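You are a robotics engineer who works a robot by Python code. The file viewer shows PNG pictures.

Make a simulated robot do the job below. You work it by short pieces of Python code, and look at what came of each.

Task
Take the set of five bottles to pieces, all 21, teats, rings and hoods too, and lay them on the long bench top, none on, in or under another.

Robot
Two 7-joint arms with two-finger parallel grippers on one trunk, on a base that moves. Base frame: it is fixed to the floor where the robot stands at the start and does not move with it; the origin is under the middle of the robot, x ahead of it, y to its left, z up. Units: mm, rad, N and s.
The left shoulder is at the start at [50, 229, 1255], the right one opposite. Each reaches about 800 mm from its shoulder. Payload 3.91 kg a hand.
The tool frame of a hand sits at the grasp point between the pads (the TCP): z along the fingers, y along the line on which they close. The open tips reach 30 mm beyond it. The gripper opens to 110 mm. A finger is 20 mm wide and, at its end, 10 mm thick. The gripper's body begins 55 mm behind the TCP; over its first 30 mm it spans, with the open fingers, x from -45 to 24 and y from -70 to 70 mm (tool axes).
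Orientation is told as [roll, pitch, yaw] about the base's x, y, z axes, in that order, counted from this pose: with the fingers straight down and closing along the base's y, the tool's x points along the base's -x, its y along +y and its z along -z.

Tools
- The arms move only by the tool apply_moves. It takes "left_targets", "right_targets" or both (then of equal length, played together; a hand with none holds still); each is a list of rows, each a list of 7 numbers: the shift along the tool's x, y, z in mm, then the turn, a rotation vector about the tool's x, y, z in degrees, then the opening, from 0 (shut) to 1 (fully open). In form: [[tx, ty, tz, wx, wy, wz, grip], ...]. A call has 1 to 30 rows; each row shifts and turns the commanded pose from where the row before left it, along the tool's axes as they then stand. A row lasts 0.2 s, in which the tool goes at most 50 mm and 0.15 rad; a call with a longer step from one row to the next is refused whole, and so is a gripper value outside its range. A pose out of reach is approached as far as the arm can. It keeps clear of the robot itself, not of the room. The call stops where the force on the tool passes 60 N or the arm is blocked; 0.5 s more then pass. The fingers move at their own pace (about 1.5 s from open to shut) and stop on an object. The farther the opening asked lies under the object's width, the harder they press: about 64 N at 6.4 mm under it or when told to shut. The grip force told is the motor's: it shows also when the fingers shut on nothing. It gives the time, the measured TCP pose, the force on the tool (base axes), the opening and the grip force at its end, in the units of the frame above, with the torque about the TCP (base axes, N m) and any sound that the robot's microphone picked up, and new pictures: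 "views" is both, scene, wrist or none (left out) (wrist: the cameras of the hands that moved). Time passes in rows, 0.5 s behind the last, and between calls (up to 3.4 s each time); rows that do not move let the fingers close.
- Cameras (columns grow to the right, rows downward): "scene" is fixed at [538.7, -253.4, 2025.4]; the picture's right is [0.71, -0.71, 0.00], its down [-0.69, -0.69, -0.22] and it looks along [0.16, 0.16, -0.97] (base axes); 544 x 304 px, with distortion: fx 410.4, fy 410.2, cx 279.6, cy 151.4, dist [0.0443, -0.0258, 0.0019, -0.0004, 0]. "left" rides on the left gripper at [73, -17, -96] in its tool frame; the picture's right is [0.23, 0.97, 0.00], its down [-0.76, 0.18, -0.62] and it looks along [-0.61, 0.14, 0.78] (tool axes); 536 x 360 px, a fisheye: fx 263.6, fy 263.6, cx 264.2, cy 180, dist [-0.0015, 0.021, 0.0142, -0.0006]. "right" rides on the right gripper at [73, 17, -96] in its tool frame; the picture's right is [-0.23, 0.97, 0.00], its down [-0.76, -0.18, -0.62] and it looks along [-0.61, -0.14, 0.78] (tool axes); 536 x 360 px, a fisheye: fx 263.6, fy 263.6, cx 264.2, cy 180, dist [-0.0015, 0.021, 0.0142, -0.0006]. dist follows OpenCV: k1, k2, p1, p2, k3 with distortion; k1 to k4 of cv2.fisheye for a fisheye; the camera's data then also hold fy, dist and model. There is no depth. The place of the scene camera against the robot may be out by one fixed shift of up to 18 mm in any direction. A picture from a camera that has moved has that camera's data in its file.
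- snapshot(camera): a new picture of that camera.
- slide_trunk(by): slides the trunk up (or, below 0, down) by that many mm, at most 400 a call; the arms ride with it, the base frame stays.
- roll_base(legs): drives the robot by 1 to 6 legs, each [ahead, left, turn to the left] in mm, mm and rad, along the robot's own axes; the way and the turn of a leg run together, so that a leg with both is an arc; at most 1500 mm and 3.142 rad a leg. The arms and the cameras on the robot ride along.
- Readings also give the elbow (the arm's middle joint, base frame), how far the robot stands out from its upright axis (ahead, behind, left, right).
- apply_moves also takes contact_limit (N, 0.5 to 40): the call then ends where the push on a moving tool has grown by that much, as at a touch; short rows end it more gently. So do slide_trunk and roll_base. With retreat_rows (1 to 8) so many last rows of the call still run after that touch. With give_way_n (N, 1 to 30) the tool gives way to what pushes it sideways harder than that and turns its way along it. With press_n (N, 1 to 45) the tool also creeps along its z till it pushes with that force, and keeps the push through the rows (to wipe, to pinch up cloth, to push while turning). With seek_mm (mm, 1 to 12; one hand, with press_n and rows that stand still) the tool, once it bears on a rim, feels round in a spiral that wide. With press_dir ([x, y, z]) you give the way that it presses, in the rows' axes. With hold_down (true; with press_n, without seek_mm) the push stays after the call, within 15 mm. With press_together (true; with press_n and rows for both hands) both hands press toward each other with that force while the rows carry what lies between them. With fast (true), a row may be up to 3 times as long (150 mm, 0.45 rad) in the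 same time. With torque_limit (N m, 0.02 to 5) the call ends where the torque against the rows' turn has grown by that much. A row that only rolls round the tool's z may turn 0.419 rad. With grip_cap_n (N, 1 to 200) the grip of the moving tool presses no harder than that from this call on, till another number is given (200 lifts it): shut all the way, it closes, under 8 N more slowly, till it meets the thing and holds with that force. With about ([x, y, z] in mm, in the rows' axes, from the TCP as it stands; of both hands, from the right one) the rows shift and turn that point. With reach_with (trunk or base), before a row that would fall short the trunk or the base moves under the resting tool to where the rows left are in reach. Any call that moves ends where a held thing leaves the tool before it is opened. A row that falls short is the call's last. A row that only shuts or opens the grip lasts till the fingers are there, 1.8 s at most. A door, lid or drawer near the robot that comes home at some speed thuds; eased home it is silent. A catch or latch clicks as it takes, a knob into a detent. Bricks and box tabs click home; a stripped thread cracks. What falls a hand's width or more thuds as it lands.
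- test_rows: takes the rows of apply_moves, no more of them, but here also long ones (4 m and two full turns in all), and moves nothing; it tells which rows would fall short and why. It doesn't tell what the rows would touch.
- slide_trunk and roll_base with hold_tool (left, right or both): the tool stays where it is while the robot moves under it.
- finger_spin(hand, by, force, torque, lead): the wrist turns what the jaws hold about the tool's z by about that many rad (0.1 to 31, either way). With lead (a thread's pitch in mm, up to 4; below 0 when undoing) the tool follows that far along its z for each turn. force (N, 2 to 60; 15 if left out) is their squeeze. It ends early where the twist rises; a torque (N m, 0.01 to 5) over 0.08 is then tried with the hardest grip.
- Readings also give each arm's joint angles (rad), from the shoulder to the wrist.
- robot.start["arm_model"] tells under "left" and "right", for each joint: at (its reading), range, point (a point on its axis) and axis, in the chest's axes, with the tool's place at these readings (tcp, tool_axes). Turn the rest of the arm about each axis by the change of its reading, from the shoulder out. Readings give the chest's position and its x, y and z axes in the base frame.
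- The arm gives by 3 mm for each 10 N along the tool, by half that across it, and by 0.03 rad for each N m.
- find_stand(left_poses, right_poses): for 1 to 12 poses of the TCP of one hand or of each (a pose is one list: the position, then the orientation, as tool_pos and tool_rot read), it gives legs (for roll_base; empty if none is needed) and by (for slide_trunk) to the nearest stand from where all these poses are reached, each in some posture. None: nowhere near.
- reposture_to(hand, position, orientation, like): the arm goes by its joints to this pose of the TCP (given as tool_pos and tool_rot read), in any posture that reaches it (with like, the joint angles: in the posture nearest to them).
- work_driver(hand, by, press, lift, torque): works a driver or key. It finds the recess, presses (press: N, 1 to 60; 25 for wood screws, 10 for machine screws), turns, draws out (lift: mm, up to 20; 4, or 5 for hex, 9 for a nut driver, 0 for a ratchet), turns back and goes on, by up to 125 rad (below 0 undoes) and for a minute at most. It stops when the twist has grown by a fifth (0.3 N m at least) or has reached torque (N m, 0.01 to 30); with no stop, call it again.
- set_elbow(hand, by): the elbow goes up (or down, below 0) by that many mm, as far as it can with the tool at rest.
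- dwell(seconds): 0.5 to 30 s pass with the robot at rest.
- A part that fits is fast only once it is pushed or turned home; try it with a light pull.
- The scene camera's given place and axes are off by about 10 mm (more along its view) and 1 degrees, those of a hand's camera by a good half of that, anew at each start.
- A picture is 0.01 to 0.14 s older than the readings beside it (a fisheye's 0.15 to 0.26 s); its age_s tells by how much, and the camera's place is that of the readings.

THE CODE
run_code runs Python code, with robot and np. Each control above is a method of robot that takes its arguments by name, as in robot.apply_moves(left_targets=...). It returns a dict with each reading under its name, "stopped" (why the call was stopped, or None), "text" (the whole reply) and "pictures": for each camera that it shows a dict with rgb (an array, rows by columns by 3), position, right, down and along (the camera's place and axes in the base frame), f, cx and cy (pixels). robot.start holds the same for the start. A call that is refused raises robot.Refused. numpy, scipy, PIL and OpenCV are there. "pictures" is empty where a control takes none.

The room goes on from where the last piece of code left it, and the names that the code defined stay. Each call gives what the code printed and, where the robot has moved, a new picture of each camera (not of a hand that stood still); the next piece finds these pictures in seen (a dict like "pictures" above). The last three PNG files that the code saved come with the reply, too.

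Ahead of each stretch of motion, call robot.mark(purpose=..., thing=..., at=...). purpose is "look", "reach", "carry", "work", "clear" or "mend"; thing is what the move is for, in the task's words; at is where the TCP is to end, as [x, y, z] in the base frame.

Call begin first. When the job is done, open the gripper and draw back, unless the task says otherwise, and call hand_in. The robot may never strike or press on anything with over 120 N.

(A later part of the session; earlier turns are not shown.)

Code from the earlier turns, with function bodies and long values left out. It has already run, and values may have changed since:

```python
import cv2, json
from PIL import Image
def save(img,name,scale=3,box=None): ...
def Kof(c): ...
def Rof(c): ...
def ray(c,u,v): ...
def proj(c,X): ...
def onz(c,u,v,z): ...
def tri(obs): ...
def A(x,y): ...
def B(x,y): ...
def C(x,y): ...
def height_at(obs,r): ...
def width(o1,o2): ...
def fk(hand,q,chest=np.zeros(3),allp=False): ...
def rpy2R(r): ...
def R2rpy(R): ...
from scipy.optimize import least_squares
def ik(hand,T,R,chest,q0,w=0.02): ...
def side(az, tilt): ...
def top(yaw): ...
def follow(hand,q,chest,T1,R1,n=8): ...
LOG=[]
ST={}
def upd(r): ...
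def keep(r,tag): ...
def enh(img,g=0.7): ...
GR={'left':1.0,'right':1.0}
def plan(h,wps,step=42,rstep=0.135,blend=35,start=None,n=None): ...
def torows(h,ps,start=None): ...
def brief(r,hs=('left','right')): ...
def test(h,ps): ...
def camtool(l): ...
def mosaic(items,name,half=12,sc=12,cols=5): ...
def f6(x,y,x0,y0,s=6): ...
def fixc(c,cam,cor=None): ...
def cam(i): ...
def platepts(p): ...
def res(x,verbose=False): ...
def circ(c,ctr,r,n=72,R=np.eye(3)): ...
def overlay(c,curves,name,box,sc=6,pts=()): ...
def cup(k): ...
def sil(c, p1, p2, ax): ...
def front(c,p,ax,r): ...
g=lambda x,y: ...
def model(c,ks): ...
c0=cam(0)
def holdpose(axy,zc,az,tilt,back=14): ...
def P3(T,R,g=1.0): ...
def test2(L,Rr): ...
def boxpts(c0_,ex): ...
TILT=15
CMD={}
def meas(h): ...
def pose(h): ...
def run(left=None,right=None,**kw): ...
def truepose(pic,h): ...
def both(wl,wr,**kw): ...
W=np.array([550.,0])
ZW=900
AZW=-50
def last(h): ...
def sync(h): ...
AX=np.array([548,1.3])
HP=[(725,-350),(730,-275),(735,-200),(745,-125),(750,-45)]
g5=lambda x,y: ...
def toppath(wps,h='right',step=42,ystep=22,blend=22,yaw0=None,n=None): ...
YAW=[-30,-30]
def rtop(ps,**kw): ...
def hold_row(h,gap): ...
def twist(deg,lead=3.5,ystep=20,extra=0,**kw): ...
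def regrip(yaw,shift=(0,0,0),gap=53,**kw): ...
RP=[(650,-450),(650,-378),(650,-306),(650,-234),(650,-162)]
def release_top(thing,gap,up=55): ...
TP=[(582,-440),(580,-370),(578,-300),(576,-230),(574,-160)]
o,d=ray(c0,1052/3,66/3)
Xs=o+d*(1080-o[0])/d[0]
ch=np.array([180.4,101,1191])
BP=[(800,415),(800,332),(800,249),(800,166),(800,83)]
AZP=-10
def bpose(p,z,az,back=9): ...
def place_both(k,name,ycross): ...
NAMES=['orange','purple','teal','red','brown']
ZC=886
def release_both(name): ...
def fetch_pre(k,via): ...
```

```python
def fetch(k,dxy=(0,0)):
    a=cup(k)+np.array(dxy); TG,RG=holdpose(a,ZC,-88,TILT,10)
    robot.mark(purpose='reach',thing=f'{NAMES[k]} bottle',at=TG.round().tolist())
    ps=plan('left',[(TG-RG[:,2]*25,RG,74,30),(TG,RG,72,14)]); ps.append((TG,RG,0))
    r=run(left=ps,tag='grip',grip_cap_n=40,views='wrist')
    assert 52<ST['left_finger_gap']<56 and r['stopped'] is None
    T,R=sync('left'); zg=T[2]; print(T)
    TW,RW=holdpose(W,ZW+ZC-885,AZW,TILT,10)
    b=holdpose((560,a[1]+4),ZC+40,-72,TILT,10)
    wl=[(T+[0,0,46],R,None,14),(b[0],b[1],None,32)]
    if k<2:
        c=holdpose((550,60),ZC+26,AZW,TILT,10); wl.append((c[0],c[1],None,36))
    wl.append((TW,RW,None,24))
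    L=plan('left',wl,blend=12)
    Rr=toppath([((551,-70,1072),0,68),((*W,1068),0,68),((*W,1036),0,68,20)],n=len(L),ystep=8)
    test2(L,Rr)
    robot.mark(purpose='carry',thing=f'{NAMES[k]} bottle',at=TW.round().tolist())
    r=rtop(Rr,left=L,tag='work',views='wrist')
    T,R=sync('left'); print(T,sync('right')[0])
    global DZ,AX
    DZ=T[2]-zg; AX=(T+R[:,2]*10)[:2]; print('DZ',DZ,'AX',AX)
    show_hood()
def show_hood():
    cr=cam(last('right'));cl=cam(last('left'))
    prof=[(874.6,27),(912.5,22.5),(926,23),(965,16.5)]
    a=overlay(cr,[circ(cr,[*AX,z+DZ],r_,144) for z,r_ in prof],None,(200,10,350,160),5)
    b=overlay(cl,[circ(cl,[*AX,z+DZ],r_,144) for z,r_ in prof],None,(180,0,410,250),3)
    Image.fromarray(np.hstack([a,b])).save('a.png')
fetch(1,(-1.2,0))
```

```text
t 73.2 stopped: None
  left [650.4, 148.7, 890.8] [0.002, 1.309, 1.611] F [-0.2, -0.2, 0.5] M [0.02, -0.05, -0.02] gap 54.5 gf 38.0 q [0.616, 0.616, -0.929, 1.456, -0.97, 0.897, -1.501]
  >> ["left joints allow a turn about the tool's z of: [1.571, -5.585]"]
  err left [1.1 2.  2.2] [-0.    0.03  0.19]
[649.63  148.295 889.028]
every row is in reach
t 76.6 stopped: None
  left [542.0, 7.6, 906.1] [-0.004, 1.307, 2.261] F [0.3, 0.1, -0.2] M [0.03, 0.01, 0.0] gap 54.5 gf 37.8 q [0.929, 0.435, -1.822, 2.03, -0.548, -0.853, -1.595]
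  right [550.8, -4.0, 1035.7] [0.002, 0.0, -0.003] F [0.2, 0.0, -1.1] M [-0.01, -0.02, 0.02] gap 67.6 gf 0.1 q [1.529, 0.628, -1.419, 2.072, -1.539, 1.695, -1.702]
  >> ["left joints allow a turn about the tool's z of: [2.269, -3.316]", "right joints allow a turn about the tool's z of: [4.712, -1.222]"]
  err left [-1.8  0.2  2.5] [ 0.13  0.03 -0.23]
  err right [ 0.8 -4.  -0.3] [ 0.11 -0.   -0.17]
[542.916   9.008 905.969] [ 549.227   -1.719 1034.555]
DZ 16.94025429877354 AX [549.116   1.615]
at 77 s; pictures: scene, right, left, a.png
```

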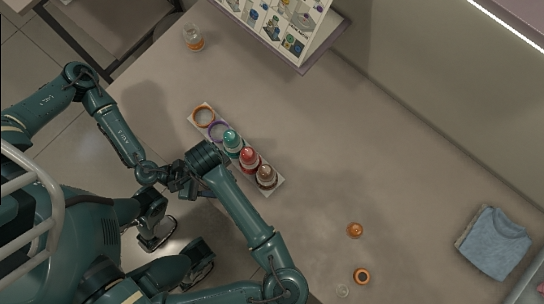

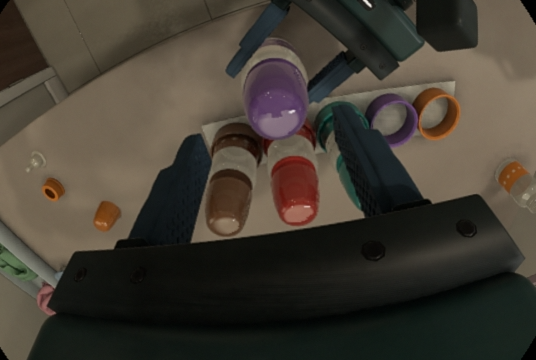

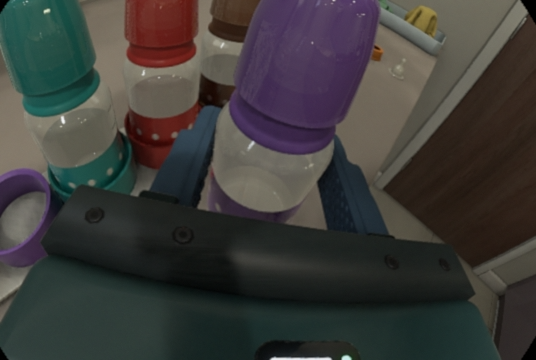

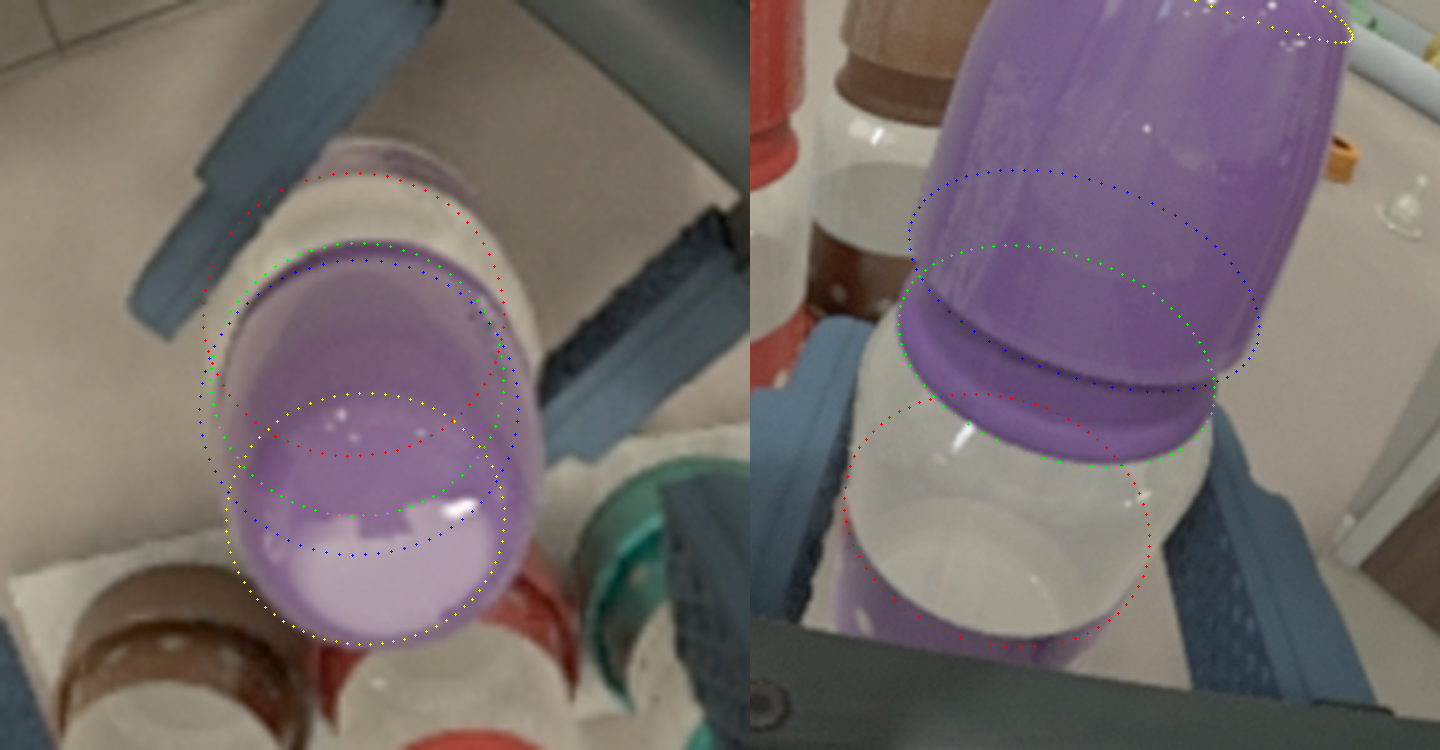

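```python
HY=-135
def hood(k,dxy):
    global AX
    AX=AX+np.array(dxy); name=NAMES[k]; zt=959.5+DZ
    robot.mark(purpose='reach',thing=f'{name} hood',at=[*AX.round().tolist(),round(zt)])
    ps=toppath([((*AX,zt+24),0,64,35),((*AX,zt),0,60,14)]); ps.append((ps[-1][0],ps[-1][1],0))
    r=rtop(ps,tag='hoodgrip',grip_cap_n=30)
    assert 44<ST['right_finger_gap']<48 and r['stopped'] is None
    robot.mark(purpose='work',thing=f'{name} hood',at=[*AX.round().tolist(),round(zt+14)])
    r=rtop(toppath([((*AX,zt+14),0,None,4.7)]),tag='hoodpull',contact_limit=30)
    assert r['stopped'] is None and abs(ST['right_force'][2])<3 and ST['right_finger_gap']>44
    robot.mark(purpose='carry',thing=f'{name} hood',at=[*HP[k],852])
    hx,hy=HP[k]; via=(610,-140,1040) if hy<-150 else (650,-70,1040)
    ps=toppath([((*AX,zt+70),0,None,28),(via,-55),((hx,hy,935 if hy<-150 else 1000),HY+12),((hx,hy,862),HY,None,28)],ystep=8.4,blend=20)
    test('right',ps); r=rtop(ps,tag='hoodcarry',quiet=True); assert r['stopped'] is None
    T,R=pose('right'); r=rtop(toppath([(T-[0,0,18],None,None,3)]),tag='hooddown',contact_limit=3,views='wrist'); YAW[0]=HY
    print(sync('right')[0]); assert r['stopped']
def edgefit(c,arcs,xy0,search=4):
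    """fit the axis position to colour edges; arcs: (z,r,half-angle of the arc facing the camera)"""
    lab=cv2.cvtColor(c['rgb'].astype(np.float32)/255,cv2.COLOR_RGB2Lab); xy=np.array(xy0,float)
    from scipy.ndimage import map_coordinates, gaussian_filter1d
    for it in range(3):
        Aa=[];bb=[];a0=np.arctan2(*(c['position'][:2]-xy)[::-1])
        for z,r,ha in arcs:
            for a in a0+np.radians(np.linspace(-ha,ha,31)):
                n=np.array([np.cos(a),np.sin(a)]); ds=np.arange(-search,search+.01,.1)/(1+it*.5)
                p=proj(c,np.c_[xy+np.outer(r+ds,n),np.full(len(ds),z)])
                v=np.stack([map_coordinates(lab[...,j],[p[:,1],p[:,0]],order=1) for j in range(3)],1)*[.6,1,1]
                gmag=np.linalg.norm(gaussian_filter1d(v,4,axis=0,order=1),axis=1)
                Aa.append(n);bb.append(ds[gmag.argmax()])
        Aa=np.array(Aa);bb=np.array(bb)
        s=least_squares(lambda d:Aa@d-bb,[0,0],loss='cauchy',f_scale=.4); xy+=s.x
    return xy,float(np.median(np.abs(s.fun)))
RINGARCS=lambda:[(913.5+DZ,22.7,85),(933.7+DZ,12.9,100)]
def ring_pre(k):
    name=NAMES[k]
    release_top(f'{name} hood',60,60)
    robot.mark(purpose='reach',thing=f'{name} ring',at=[*AX.round().tolist(),round(948+DZ)])
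    T,R=pose('right'); via=(600,-120,1040) if T[1]<-150 else (640,-50,1040)
    ps=toppath([(T+[-22,25,80],HY-22,60),(via,-208,58),((*AX,1036),-243,56),((*AX,1008+DZ),-250,55,20)],ystep=8.4,blend=20)
    test('right',ps); r=rtop(ps,tag='ringpre',views='wrist'); assert r['stopped'] is None
    T,R=sync('right'); cr=cam(last('right')); xy,e=edgefit(cr,RINGARCS(),AX); print('tcp',T,'ring',xy,e)
    overlay(cr,[circ(cr,[*xy,z],r_,144) for z,r_,_ in RINGARCS()],'a.png',(210,30,330,150),6)
    return xy
# check the fit on the earlier picture of the orange ring
i=[j for j,l in enumerate(LOG) if l['tag']=='ringpre'][0]; _d=DZ; DZ=16.3; print('orange',edgefit(cam(i),RINGARCS(),[548,1.3])); DZ=_d
hood(1,(0.3,2.3))
```

```text
orange (array([548.385,  -0.219]), 0.14898467823889894)
t 79.1 stopped: None
  right [551.6, 2.6, 976.7] [-0.007, 0.002, 0.001] F [0.8, -5.9, 1.0] M [-0.1, -0.03, 0.02] gap 45.6 gf 25.1 q [1.428, 0.609, -1.506, 2.056, -1.682, 1.62, -1.705]
  >> ["right joints allow a turn about the tool's z of: [4.712, -1.222]"]
  err right [ 2.2 -1.3  0.3] [-0.4   0.11  0.06]
t 80.2 stopped: None
  right [550.9, 5.2, 992.1] [-0.003, 0.004, -0.001] F [-0.3, -0.1, -0.4] M [-0.01, 0.01, 0.0] gap 45.6 gf 25.3 q [1.45, 0.604, -1.482, 2.063, -1.646, 1.639, -1.695]
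  >> ["right joints allow a turn about the tool's z of: [4.712, -1.222]", 'heard: pop']
  err right [1.5 1.3 1.7] [-0.17  0.23 -0.06]
every row is in reach
t 86.2 stopped: stopped in row 5 (right hand): the force on the tool changed by as much as was asked; the commanded pose now lies on the row's line, as far along as the tool got
  right [730.1, -275.4, 853.7] [0.001, -0.004, -2.351] F [0.0, 0.6, 0.9] M [-0.02, 0.02, 0.0] gap 45.6 gf 25.2 q [1.22, 0.796, -1.466, 1.079, -1.721, 1.328, -0.508]
  >> ["right joints allow a turn about the tool's z of: [3.491, -2.443]", "stopped in row 5 (right hand): the force on the tool changed by as much as was asked; the commanded pose now lies on the row's line, as far along as the tool got"]
  err right [ 0.1 -0.4  9.7] [-0.2   0.12  0.3 ]
[ 733.343 -275.094  852.991]
at 86 s; pictures: scene, right
```

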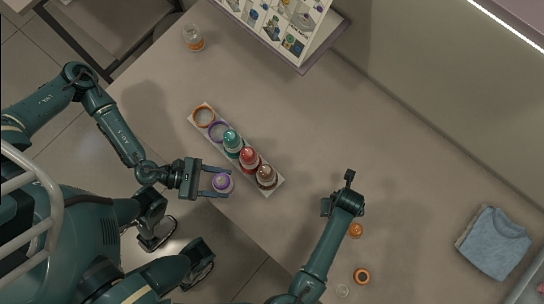

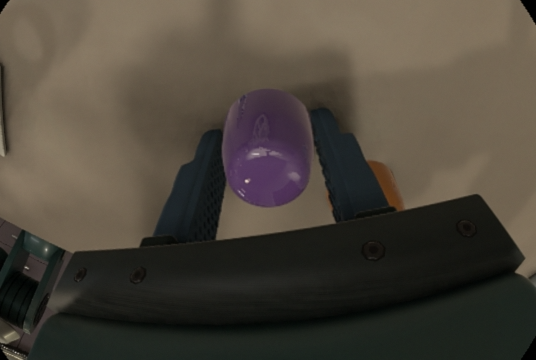

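```python
xy=ring_pre(1)
```

```text
every row is in reach
t 90.8 stopped: None
  right [548.8, 2.9, 1025.8] [0.004, 0.002, 1.916] F [0.1, 0.2, 0.4] M [0.01, -0.03, -0.02] gap 55.0 gf 0.1 q [1.468, 0.6, -1.374, 2.07, -1.576, 1.737, 2.683]
  >> ["right joints allow a turn about the tool's z of: [0.349, -5.585]"]
  err right [-0.6 -1.   0.9] [-0.19  0.18 -0.22]
tcp [ 549.745   -0.083 1025.5  ] ring [550.609   5.855] 0.9874138526326263
at 91 s; pictures: scene, right, a.png
```

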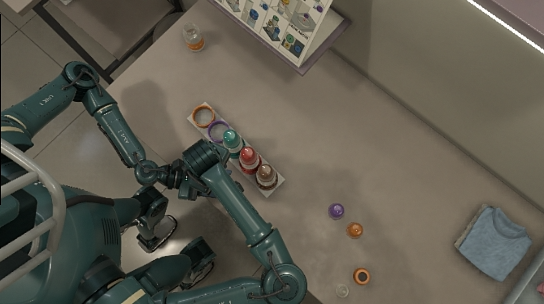

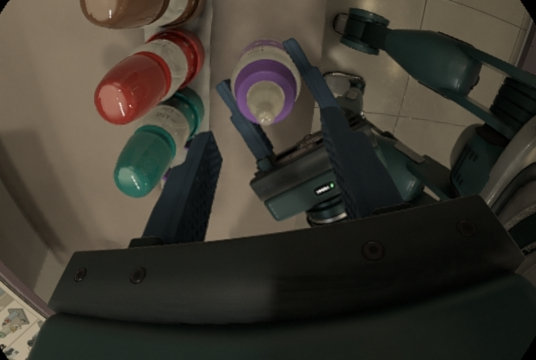

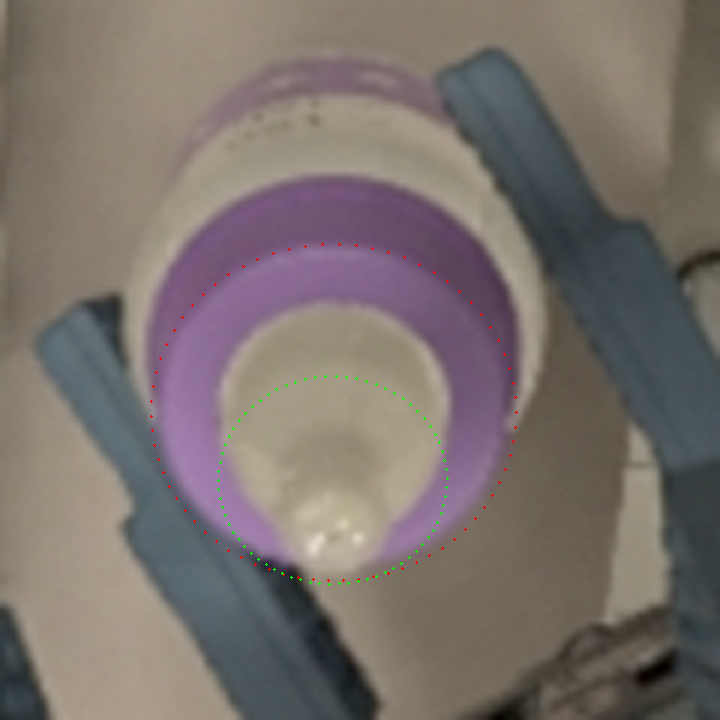

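```python
def ringfit():
    cr=cam(last('right')); T,R=pose('right')
    fits=[edgefit(cr,RINGARCS(),T[:2]+[dx,dy]) for dx in(-3,0,3) for dy in(-3,0,3)]
    xy,e=min(fits,key=lambda f:f[1]); print('tcp',T,'ring',xy,e,'rel',xy-T[:2],'reading',ST['right_tool_pos'])
    overlay(cr,[circ(cr,[*xy,z],r_,144) for z,r_,_ in RINGARCS()],'a.png',(210,30,330,150),6); return xy
xy=ringfit(); print(ST['left_tool_pos'])
```

```text
tcp [ 549.745   -0.083 1025.5  ] ring [551.473  -2.572] 0.06998521276925036 rel [ 1.729 -2.489] reading [548.8, 2.9, 1025.8]
[543.6, 10.0, 907.3]
at 91 s; pictures: a.png
```

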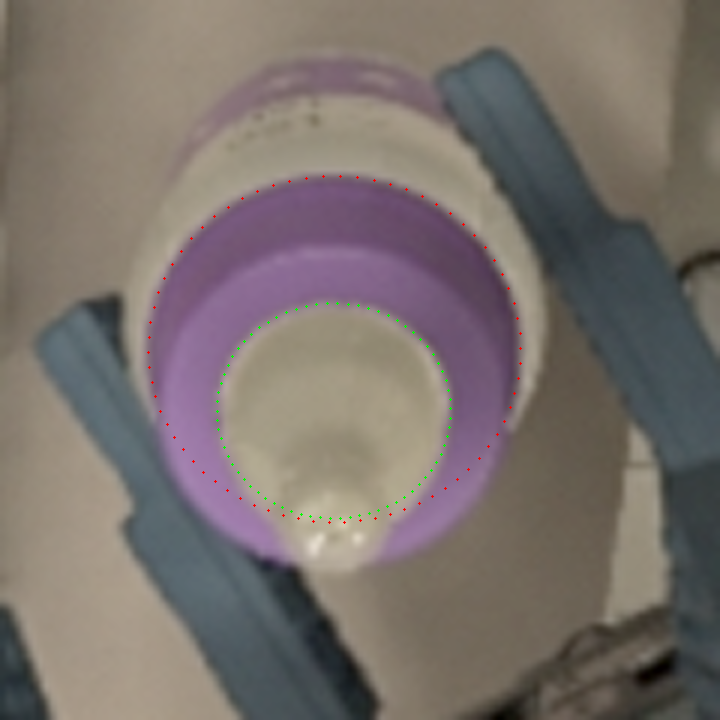

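```python
def unscrew(k,xy):
    name=NAMES[k]; zt=948.6+DZ
    robot.mark(purpose='reach',thing=f'{name} ring',at=[*xy.round().tolist(),round(zt)])
    ps=toppath([((*xy,zt+25),-250,55,35),((*xy,zt),-250,53,14)]); ps.append((ps[-1][0],ps[-1][1],0))
    r=rtop(ps,tag='ringgrip',grip_cap_n=30); assert 39<ST['right_finger_gap']<46 and r['stopped'] is None
    robot.mark(purpose='work',thing=f'{name} ring',at=[*xy.round().tolist(),round(zt+6)])
    r=twist(310,lead=3.3,ystep=21,tag='tw',torque_limit=1.2); assert r['stopped'] is None
    F=np.array(ST['right_force']); sh=np.clip(F*[.25,.25,.3],-1.2,1.2)
    r=rtop(regrip(-250,sh),tag='regrip'); assert 39<ST['right_finger_gap']<46 and r['stopped'] is None
    r=twist(250,lead=3.3,extra=1.6,ystep=21,tag='tw',torque_limit=1.2,views='wrist'); assert r['stopped'] is None
    print('left F',ST['left_force'])
def ring_off(k):
    name=NAMES[k]; T,R=pose('right')
    robot.mark(purpose='carry',thing=f'{name} ring',at=[*RP[k],856])
    r=rtop(toppath([(T+[0,0,28],None,None,5)]),tag='ringlift',contact_limit=6,views='wrist'); assert r['stopped'] is None
    c=robot.snapshot(camera='left'); keep(c,'ringlift'); save(enh(c['pictures']['left']['rgb']),'a.png',3,(170,0,420,230))
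unscrew(1,xy)
ring_off(1)
```

```text
t 92.9 stopped: None
  right [550.8, 3.2, 963.4] [0.003, -0.006, 1.923] F [-3.9, -1.7, 0.5] M [-0.02, 0.17, -0.05] gap 43.0 gf 25.4 q [1.368, 0.613, -1.475, 2.056, -1.721, 1.625, 2.644]
  >> ["right joints allow a turn about the tool's z of: [0.349, -5.585]"]
  err right [-0.7  5.8 -2.1] [0.26 0.28 0.18]
t 96.2 stopped: None
  right [550.0, 1.5, 969.4] [-0.001, -0.009, 1.044] F [3.0, 0.0, -0.4] M [0.02, -0.01, -0.02] gap 42.7 gf 29.7 q [1.515, 0.621, -1.63, 2.068, -1.658, 1.504, -2.742]
  >> ["right joints allow a turn about the tool's z of: [5.76, -0.175]"]
  err right [-0.8 -1.7  3.2] [ 0.42 -0.31 -0.18]
t 100.9 stopped: None
  right [550.5, 2.3, 967.3] [-0.004, 0.003, 1.916] F [-1.5, -2.1, 0.6] M [-0.05, 0.05, 0.02] gap 43.6 gf 30.8 q [1.381, 0.616, -1.47, 2.068, -1.716, 1.637, 2.656]
  >> ["right joints allow a turn about the tool's z of: [0.349, -5.585]"]
  err right [-1.  -0.9  1.2] [-0.08 -0.27 -0.22]
t 104.0 stopped: None
  right [550.4, 1.4, 972.2] [-0.002, -0.006, 0.007] F [-0.1, -2.8, 0.6] M [-0.07, -0.01, 0.0] gap 43.6 gf 30.8 q [1.518, 0.62, -1.602, 2.068, -1.646, 1.538, -1.702]
  >> ["right joints allow a turn about the tool's z of: [4.712, -1.222]"]
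  err right [-1.1 -1.8  2.2] [-0.11 -0.34  0.4 ]
left F [0.7, 2.7, 0.3]
t 105.6 stopped: None
  right [550.2, 1.9, 1001.7] [0.002, -0.007, 0.001] F [0.9, -0.6, -0.7] M [0.03, 0.02, 0.04] gap 43.6 gf 31.6 q [1.562, 0.621, -1.557, 2.075, -1.58, 1.58, -1.693]
  >> ["right joints allow a turn about the tool's z of: [4.712, -1.222]", 'heard: pop']
  err right [-1.3 -1.3  3.7] [ 0.11 -0.4   0.06]
at 106 s; pictures: scene, right, a.png
```

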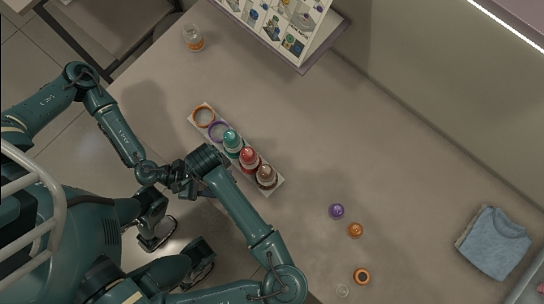

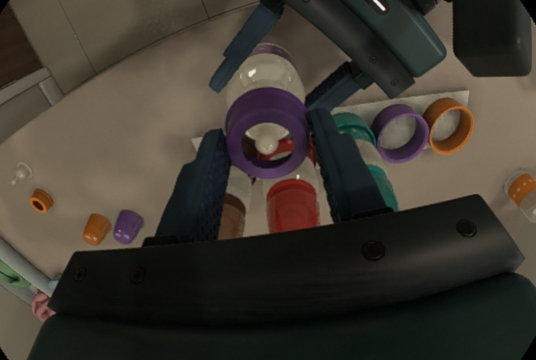

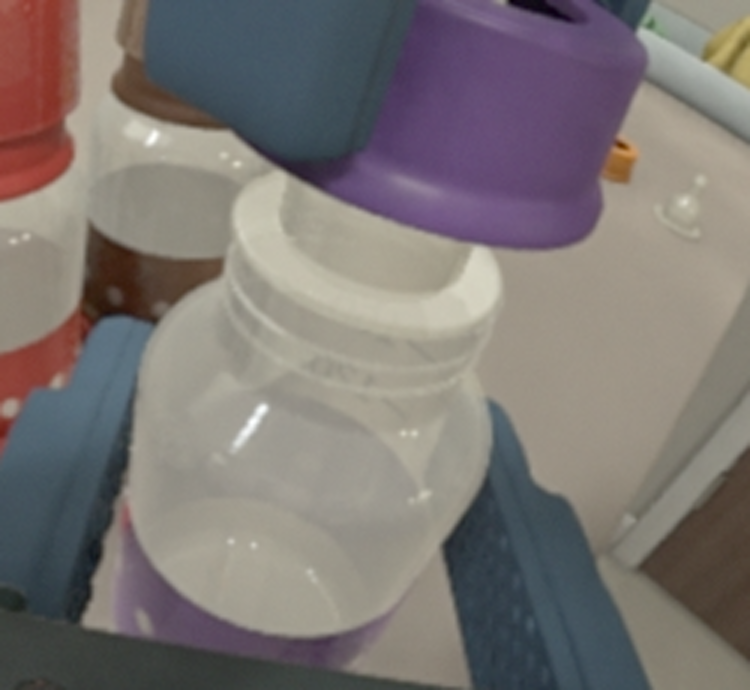

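```python
def ring_place(k):
    name=NAMES[k]; T,R=pose('right')
    global AXR
    AXR=meas('right')[0][:2]
    ps=toppath([((T[0],T[1],1030+DZ),0,None,25),((585,-130,1025) if RP[k][1]<-260 else (570,-100,1020),-14),((*RP[k],915),-45 if k<4 else 0),((*RP[k],864),None,None,25)],ystep=8.4,blend=15)
    test('right',ps); r=rtop(ps,tag='ringcarry',quiet=True); assert r['stopped'] is None; y=YAW[0]
    T,R=pose('right'); r=rtop(toppath([(T-[0,0,18],None,None,3)]),tag='ringdown',contact_limit=3,views='wrist'); YAW[0]=y
    print(sync('right')[0]); assert r['stopped']
def teat(k):
    name=NAMES[k]; release_top(f'{name} ring',56,45); zt=964.2+DZ
    robot.mark(purpose='reach',thing=f'{name} teat',at=[*AXR.round().tolist(),round(zt)])
    T,R=pose('right'); mid=T+(np.array([*AXR,1035])-T)*[.35,.3,.62]
    ps=toppath([(mid,YAW[0]*.65,50),((558,-70,1036),YAW[0]*.15,42),((*AXR,1036),0,40),((*AXR,zt+36),0,39,20)],ystep=8.4,blend=20)
    r=rtop(ps,tag='teatpre',views='wrist'); assert r['stopped'] is None
    Tc=truepose(LOG[-1]['pic'],'right')[0]; Tm=meas('right')[0]; CMD['right']=((Tc+Tm+CMD.get('right',(Tm,))[0])/3,top(0))
    cr=cam(last('right'))
    a=overlay(cr,[circ(cr,[*AXR,z+DZ],r_,144) for z,r_ in [(874.6,27),(930.7,17.5),(965,5)]],None,(210,30,330,150),5)
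    ps=toppath([((*AXR,zt+14),0,38,25),((*AXR,zt),0,36,14)]); ps.append((ps[-1][0],ps[-1][1],0))
    r=rtop(ps,tag='teatgrip',grip_cap_n=15); assert 20<ST['right_finger_gap']<26 and r['stopped'] is None
    T,R=pose('right'); robot.mark(purpose='carry',thing=f'{name} teat',at=[*TP[k],856])
    r=rtop(toppath([(T+[0,0,18],0,None,6)]),tag='teatlift',contact_limit=15,views='wrist'); assert r['stopped'] is None
    c=robot.snapshot(camera='left'); keep(c,'teatlift')
    b=cv2.resize(enh(c['pictures']['left']['rgb'])[0:200,170:420],None,fx=3,fy=3,interpolation=cv2.INTER_CUBIC)
    Image.fromarray(np.hstack([a,b])).save('a.png')
ring_place(1); teat(1)
```

```text
every row is in reach
t 110.5 stopped: stopped in row 5 (right hand): the force on the tool changed by as much as was asked; the commanded pose now lies on the row's line, as far along as the tool got
  right [651.0, -380.0, 856.4] [0.0, -0.004, -0.787] F [-0.9, 0.9, 0.6] M [0.03, 0.02, -0.03] gap 43.6 gf 31.3 q [1.278, 1.143, -1.627, 1.297, -1.604, 1.223, -2.199]
  >> ["right joints allow a turn about the tool's z of: [5.061, -0.698]", "stopped in row 5 (right hand): the force on the tool changed by as much as was asked; the commanded pose now lies on the row's line, as far along as the tool got"]
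  err right [ 1.  -2.  10.4] [-0.16 -0.16 -0.09]
[ 652.18  -377.91   856.008]
t 114.7 stopped: None
  right [547.2, 0.5, 1017.3] [-0.002, 0.0, -0.001] F [-0.2, 0.9, -0.5] M [-0.03, -0.01, -0.02] gap 38.9 gf 0.0 q [1.557, 0.623, -1.508, 2.08, -1.553, 1.625, -1.689]
  >> ["right joints allow a turn about the tool's z of: [4.712, -1.222]"]
  err right [-3.  -1.4  0.2] [-0.11  0.   -0.06]
t 116.8 stopped: None
  right [550.0, 2.5, 981.2] [0.002, -0.005, 0.0] F [0.5, 0.1, -0.6] M [-0.02, 0.03, 0.0] gap 22.8 gf 10.0 q [1.492, 0.625, -1.555, 2.075, -1.644, 1.571, -1.696]
  >> ["right joints allow a turn about the tool's z of: [4.712, -1.222]"]
  err right [-0.2  0.6  0.1] [ 0.11 -0.29  0.  ]
t 118.0 stopped: None
  right [550.3, 1.5, 1000.2] [0.002, -0.005, 0.0] F [0.1, -0.5, -0.5] M [-0.01, -0.02, -0.01] gap 22.8 gf 10.0 q [1.548, 0.621, -1.546, 2.075, -1.585, 1.587, -1.695]
  >> ["right joints allow a turn about the tool's z of: [4.712, -1.222]"]
  err right [ 0.1 -0.4  1.1] [ 0.11 -0.29  0.  ]
at 118 s; pictures: scene, right, a.png
```

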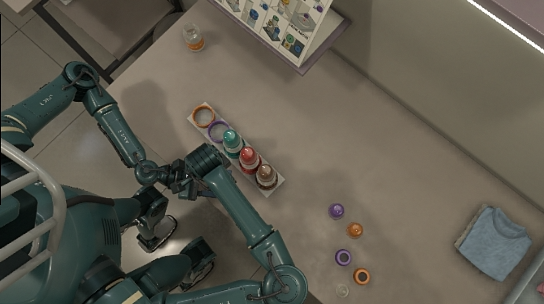

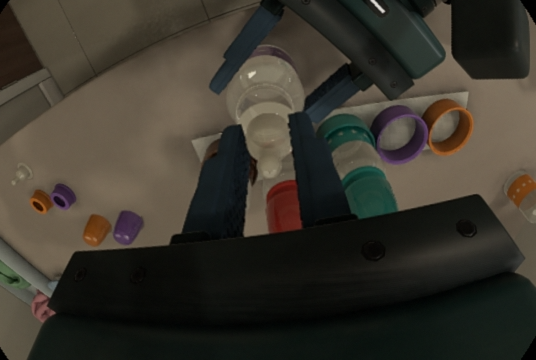

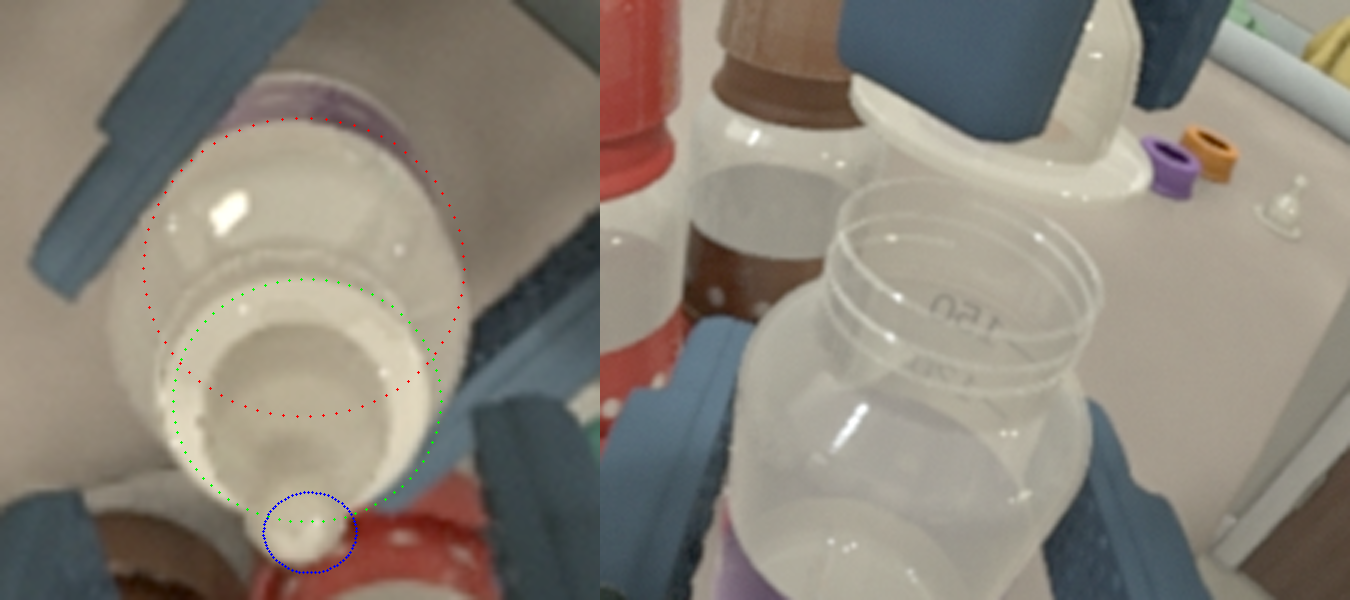

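```python
BP=[(800,415),(800,324),(800,234),(800,144),(800,54)]
def release_both(name):
    TL_,RL_=pose('left');TR_,RR_=pose('right')
    robot.mark(purpose='clear',thing=f'{name} teat and {name} bottle',at=(TL_-RL_[:,2]*56).round().tolist())
    L=hold_row('left',69);Rr=hold_row('right',44);GR['left']=69/110;GR['right']=44/110
    L+=plan('left',[(TL_-RL_[:,2]*56,RL_,69,19)],n=3);Rr+=toppath([(TR_+[0,0,62],None,44,20)],n=3)
    return rtop(Rr,left=L,tag='relboth',quiet=True)
sync('left'); place_both(1,'purple',205)
assert ST['left_tool_pos'][2]<888 and ST['right_tool_pos'][2]<860
release_both('purple')
fetch_pre(2,(680,250))
```

```text
every row is in reach
t 121.1 stopped: None
  left [792.2, 324.1, 890.1] [0.021, 1.311, 2.979] F [0.8, -0.4, -0.9] M [0.04, 0.02, 0.03] gap 54.5 gf 37.4 q [1.016, 0.846, -1.616, 1.588, -0.559, -0.649, -1.176]
  right [581.4, -369.3, 865.1] [0.004, 0.0, -0.697] F [0.4, 0.8, 0.6] M [0.05, 0.03, 0.0] gap 22.8 gf 9.3 q [1.271, 1.363, -1.653, 1.63, -1.656, 1.199, -2.164]
  >> ["left joints allow a turn about the tool's z of: [2.443, -5.411]", "right joints allow a turn about the tool's z of: [5.061, -0.698]"]
  err left [ 0.8 -1.4 -0.2] [-0.33 -0.06 -0.48]
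  err right [1.4 0.7 0.1] [ 0.18 -0.15  0.06]
t 122.7 stopped: stopped in row 5 (right hand): the force on the tool changed by as much as was asked; the commanded pose now lies on the row's line, as far along as the tool got
  right [580.9, -369.4, 856.2] [0.004, 0.0, -0.698] F [0.1, -0.5, 0.8] M [0.03, 0.03, -0.01] gap 22.8 gf 9.5 q [1.251, 1.354, -1.658, 1.616, -1.662, 1.173, -2.168]
  >> ["right joints allow a turn about the tool's z of: [5.061, -0.698]", "stopped in row 5 (right hand): the force on the tool changed by as much as was asked; the commanded pose now lies on the row's line, as far along as the tool got"]
  err right [0.9 0.6 6.2] [ 0.18 -0.15  0.01]
t 124.3 stopped: stopped in row 5 (left hand): the force on the tool changed by as much as was asked; the commanded pose now lies on the row's line, as far along as the tool got
  left [792.6, 323.9, 884.7] [0.022, 1.31, 2.98] F [0.8, 0.6, 0.3] M [0.04, -0.04, 0.0] gap 54.5 gf 37.4 q [1.0, 0.834, -1.611, 1.569, -0.579, -0.646, -1.162]
  >> ["left joints allow a turn about the tool's z of: [2.443, -5.411]", "stopped in row 5 (left hand): the force on the tool changed by as much as was asked; the commanded pose now lies on the row's line, as far along as the tool got"]
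  err left [ 1.2 -1.6  9.4] [-0.33 -0.   -0.48]
[791.692 324.87  883.576] [ 581.063 -369.351  855.828]
every row is in reach
t 129.0 stopped: None
  left [645.2, 139.3, 906.6] [0.006, 1.311, 1.607] F [-0.4, 0.2, -0.2] M [0.01, -0.01, 0.0] gap 77.3 gf 0.0 q [1.508, 0.583, -2.307, 1.501, -2.541, -0.717, 0.656]
  right [550.3, -110.4, 1045.0] [-0.002, 0.0, -0.088] F [-0.3, 0.2, -0.2] M [-0.01, 0.02, -0.02] gap 65.4 gf 0.1 q [1.587, 0.988, -1.445, 2.161, -1.489, 1.684, -1.88]
  >> ["left joints allow a turn about the tool's z of: [3.84, -2.443]", "right joints allow a turn about the tool's z of: [4.887, -1.047]"]
  err left [-3.9 -0.2  1.7] [-0.12  0.08 -0.26]
  err right [-1.7 -0.4  0. ] [-0.11  0.01 -0.04]
[645.904 140.062 905.777] [ 547.983 -111.065 1044.253]
at 129 s; pictures: scene, right, left, a.png
```

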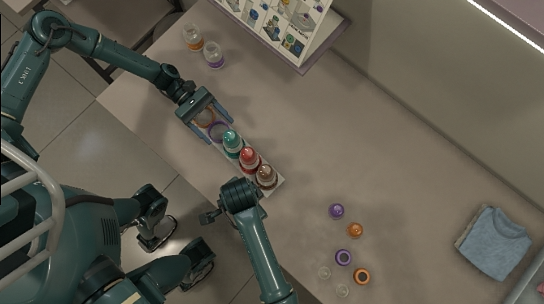

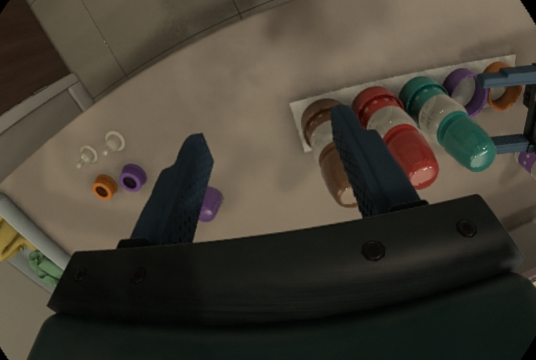

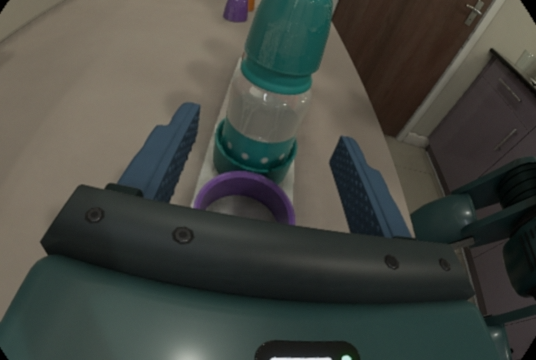

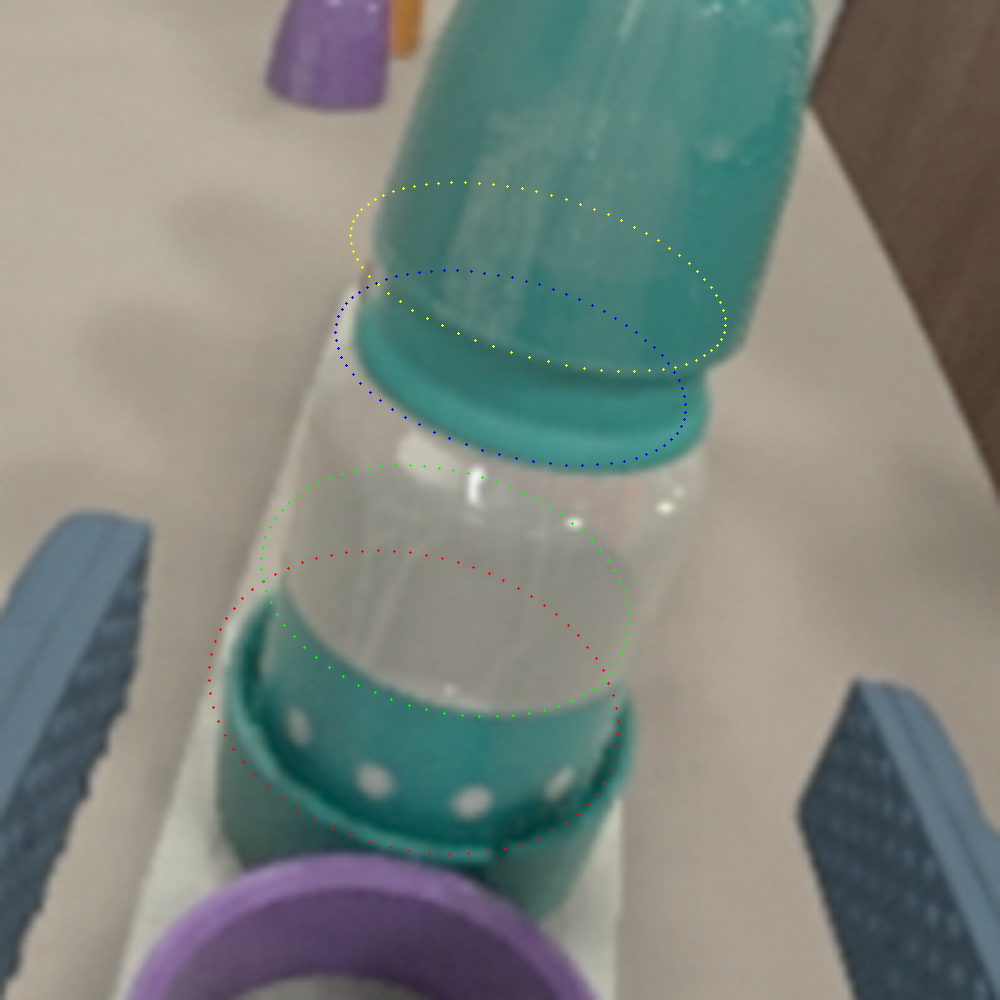

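```python
print(ST['left_elbow'])
_t2=test2
def test2(L,Rr):
    t=robot.test_rows(left_targets=torows('left',L),right_targets=torows('right',Rr))['text']; print(t); assert t.startswith('every row')
def test(h,ps):
    t=robot.test_rows(**{h+'_targets':torows(h,ps)})['text']; print(t); assert t.startswith('every row')
fetch(2,(-2.2,0)); print(ST['left_elbow'])
```

```text
[498.8, 486.1, 1163.3]
t 131.4 stopped: None
  left [651.8, 77.4, 888.1] [-0.012, 1.307, 1.6] F [0.3, -0.5, 1.1] M [0.02, 0.0, -0.04] gap 54.5 gf 36.9 q [1.419, 0.431, -2.231, 1.414, -2.477, -0.625, 0.621]
  >> ["left joints allow a turn about the tool's z of: [3.84, -2.618]"]
  err left [ 2.8 -1.3 -0.5] [ 0.12 -0.17  0.34]
[652.075  77.04  886.277]
left hand would fall short: row 10 (row 10: the arm would meet the robot's body; short by 9.0 mm and 0.035 rad; another posture of the arm reaches the last pose; with reach_with the robot looks for a place from which the rows are in reach)
Traceback (most recent call last):
  File "code44", line 8, in <module>
    fetch(2,(-2.2,0)); print(ST['left_elbow'])
    ~~~~~^^^^^^^^^^^^
  File "code37", line 17, in fetch
    test2(L,Rr)
    ~~~~~^^^^^^
  File "code44", line 5, in test2
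    t=robot.test_rows(left_targets=torows('left',L),right_targets=torows('right',Rr))['text']; print(t); assert t.startswith('every row')
                                                                                                                ~~~~~~~~~~~~^^^^^^^^^^^^^
AssertionError
at 131 s; pictures: scene, left
```

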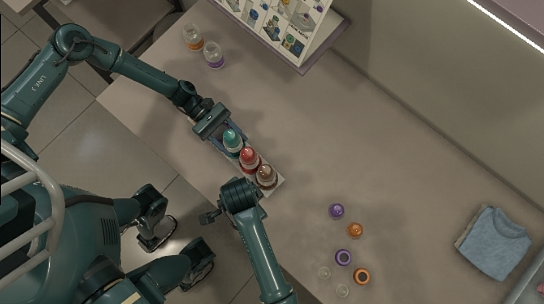

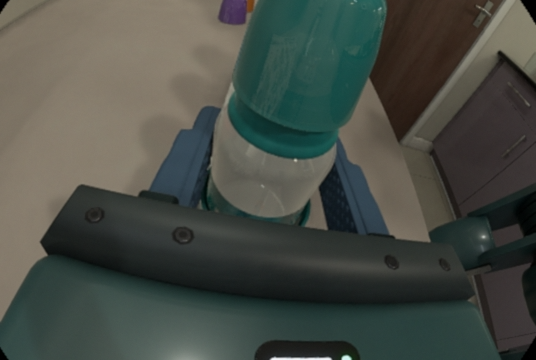

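```python
a=cup(2)+[-2.2,0]; T,R=pose('left'); zg=T[2]
def carry_paths(k,a,azw):
    T,R=pose('left')
    TW,RW=holdpose(W,ZW+ZC-885,azw,TILT,10)
    b=holdpose((560,a[1]+4),ZC+40,min(-72,azw-6),TILT,10)
    wl=[(T+[0,0,46],R,None,14),(b[0],b[1],None,32),(TW,RW,None,24)]
    L=plan('left',wl,blend=12)
    Rr=toppath([((551,-70,1072),0,68),((*W,1068),0,68),((*W,1036),0,68,20)],n=len(L),ystep=8)
    return L,Rr,TW
for azw in(-50,-60,-70,-80):
    L,Rr,TW=carry_paths(2,a,azw)
    print(azw,robot.test_rows(left_targets=torows('left',L))['text'],'|',robot.test_rows(left_targets=torows('left',L),right_targets=torows('right',Rr))['text'])
    q,e=follow('left',ST['left_joint angles'],ch,L[-1][0],L[-1][1]); print(q,fk('left',q,ch,True)[2][3])
```

```text
-50 left hand would fall short: row 10 (row 10: the arm would meet the robot's body; short by 9.0 mm and 0.035 rad; another posture of the arm reaches the last pose; with reach_with the robot looks for a place from which the rows are in reach) | left hand would fall short: row 10 (row 10: the arm would meet the robot's body; short by 9.0 mm and 0.035 rad; another posture of the arm reaches the last pose; with reach_with the robot looks for a place from which the rows are in reach)
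[-0.169  0.026 -0.678  2.022 -2.842  0.606 -0.384] [193.656 325.638 882.561]
-60 every row is in reach | every row is in reach
[ 0.245  0.378 -1.017  1.995 -2.842  0.475  0.117] [311.885 428.745 907.957]
-70 every row is in reach | every row is in reach
[ 0.585  0.518 -1.308  1.939 -2.683  0.293  0.245] [388.842 466.626 961.364]
-80 every row is in reach | every row is in reach
[ 0.949  0.546 -1.657  1.857 -2.434  0.045  0.227] [ 453.117  474.035 1029.278]
at 131 s; pictures: scene
```

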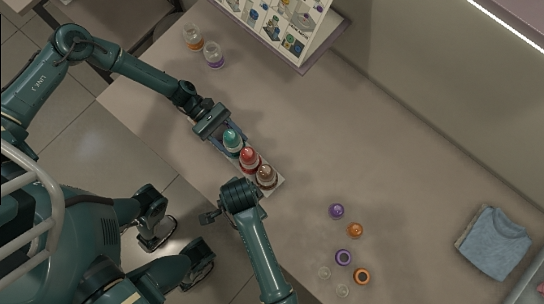

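```python
def chain(k,azw,azb,xb,zb=40,rstep=.135):
    T,R=pose('left'); a=cup(k)
    TW,RW=holdpose(W,901,azw,TILT,10); b=holdpose((xb,a[1]+8),ZC+zb,azb,TILT,10)
    L=plan('left',[(T+[0,0,46],R,None,14),(b[0],b[1],None,32),(TW,RW,None,24)],blend=12,rstep=rstep)
    c=bpose((556,140),926,azw+12);d=bpose(BP[k],922,AZP);e=bpose(BP[k],885,AZP)
    L2=plan('left',[(c[0],c[1]),(d[0],d[1]),(e[0],e[1])],start=L[-1][:2],n=8)
    TG,RG=holdpose(cup(k+1),ZC,-88,TILT,11)
    L3=plan('left',[(e[0]-e[1][:,2]*56,e[1]),((680,170,918),side(-52,TILT)),(TG-RG[:,2]*62,RG),(TG,RG)],start=L2[-1][:2],n=7)
    full=(L+L2+L3)[:30]
    return len(L),robot.test_rows(left_targets=torows('left',full))['text'][:150]
for args in [(-50,-72,560),(-50,-55,570),(-50,-50,580),(-50,-72,560,40,.07),(-50,-50,560,70),(-60,-72,560),(-70,-76,560),(-80,-84,560),(-88,-88,550)]:
    print(args,chain(2,*args))
```

```text
(-50, -72, 560) (10, "left hand would fall short: row 10, 11, 12, 16, 17, 18, 19 (row 10: the arm would meet the robot's body; short by 9.0 mm and 0.035 rad; another postur")
(-50, -55, 570) (12, 'every row is in reach')
(-50, -50, 580) (12, 'every row is in reach')
(-50, -72, 560, 40, 0.07) (13, "left hand would fall short: row 13, 14, 15, 19, 20, 21, 22 (row 13: the arm would meet the robot's body; short by 9.0 mm and 0.035 rad; another postur")
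(-50, -50, 560, 70) (13, 'every row is in reach')
(-60, -72, 560) (10, "left hand would fall short: row 17, 18, 19 (row 17: the arm would meet the robot's body; short by 42.0 mm and 0.105 rad; another posture of the arm re")
(-70, -76, 560) (10, "left hand would fall short: row 17, 18, 19 (row 17: the arm would meet the robot's body; short by 23.0 mm and 0.07 rad; another posture of the arm rea")
(-80, -84, 560) (10, "left hand would fall short: row 17, 18, 19 (row 17: the arm would meet the robot's body; short by 12.0 mm and 0.052 rad; another posture of the arm re")
(-88, -88, 550) (10, 'every row is in reach')
at 131 s; pictures: scene
```

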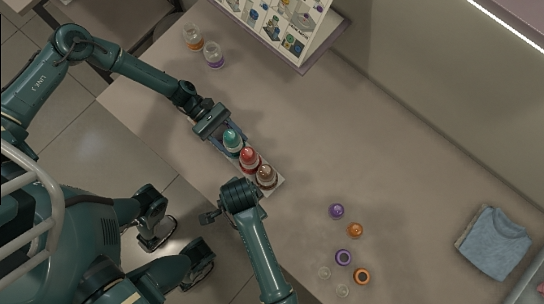

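```python
def grip_bottle(k,dxy=(0,0)):
    a=cup(k)+np.array(dxy); TG,RG=holdpose(a,ZC,-88,TILT,10)
    robot.mark(purpose='reach',thing=f'{NAMES[k]} bottle',at=TG.round().tolist())
    ps=plan('left',[(TG-RG[:,2]*25,RG,74,30),(TG,RG,72,14)]); ps.append((TG,RG,0))
    r=run(left=ps,tag='grip',grip_cap_n=40,views='wrist')
    assert 52<ST['left_finger_gap']<56 and r['stopped'] is None
    print(sync('left')[0])
def to_work(k,b_xy,azb=-50,azw=-50):
    global DZ,AX
    T,R=pose('left'); zg=(T[2]+ST['left_tool_pos'][2])/2
    TW,RW=holdpose(W,901,azw,TILT,10); b=holdpose(b_xy,ZC+40,azb,TILT,10)
    L=plan('left',[(T+[0,0,46],R,None,14),(b[0],b[1],None,32),(TW,RW,None,24)],blend=12)
    Rr=toppath([((551,-70,1075),0,68),((*W,1072),0,68),((*W,1040),0,68,20)],n=len(L),ystep=8)
    test2(L,Rr)
    robot.mark(purpose='carry',thing=f'{NAMES[k]} bottle',at=TW.round().tolist())
    r=rtop(Rr,left=L,tag='work',views='wrist')
    T,R=sync('left'); print(T,sync('right')[0],ST['left_elbow'])
    DZ=(T[2]+ST['left_tool_pos'][2])/2-zg; AX=(T+R[:,2]*10)[:2]; print('DZ',DZ,'AX',AX)
    show_hood()
to_work(2,(578,77))
```

```text
every row is in reach
t 135.2 stopped: None
  left [541.7, 9.8, 906.3] [-0.009, 1.312, 2.256] F [0.0, 0.0, 0.7] M [0.01, 0.01, -0.03] gap 54.3 gf 36.6 q [1.199, 0.333, -2.105, 2.039, -0.571, -1.007, -1.297]
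  right [554.8, -0.2, 1041.7] [0.004, 0.002, 0.0] F [-1.0, -1.1, 0.6] M [-0.01, -0.02, 0.02] gap 68.1 gf 0.0 q [1.599, 0.62, -1.468, 2.049, -1.492, 1.663, -1.712]
  >> ["left joints allow a turn about the tool's z of: [2.269, -4.189]", "right joints allow a turn about the tool's z of: [4.712, -1.222]"]
  err left [-2.1  2.4  2.7] [-0.05 -0.21 -0.24]
  err right [ 4.8 -0.2  1.7] [ 0.23  0.11 -0.  ]
[542.967   9.635 905.868] [ 552.496    0.059 1040.528] [509.0, 412.4, 1072.0]
DZ 18.895660390973603 AX [549.153   2.201]
at 135 s; pictures: scene, right, left, a.png
```

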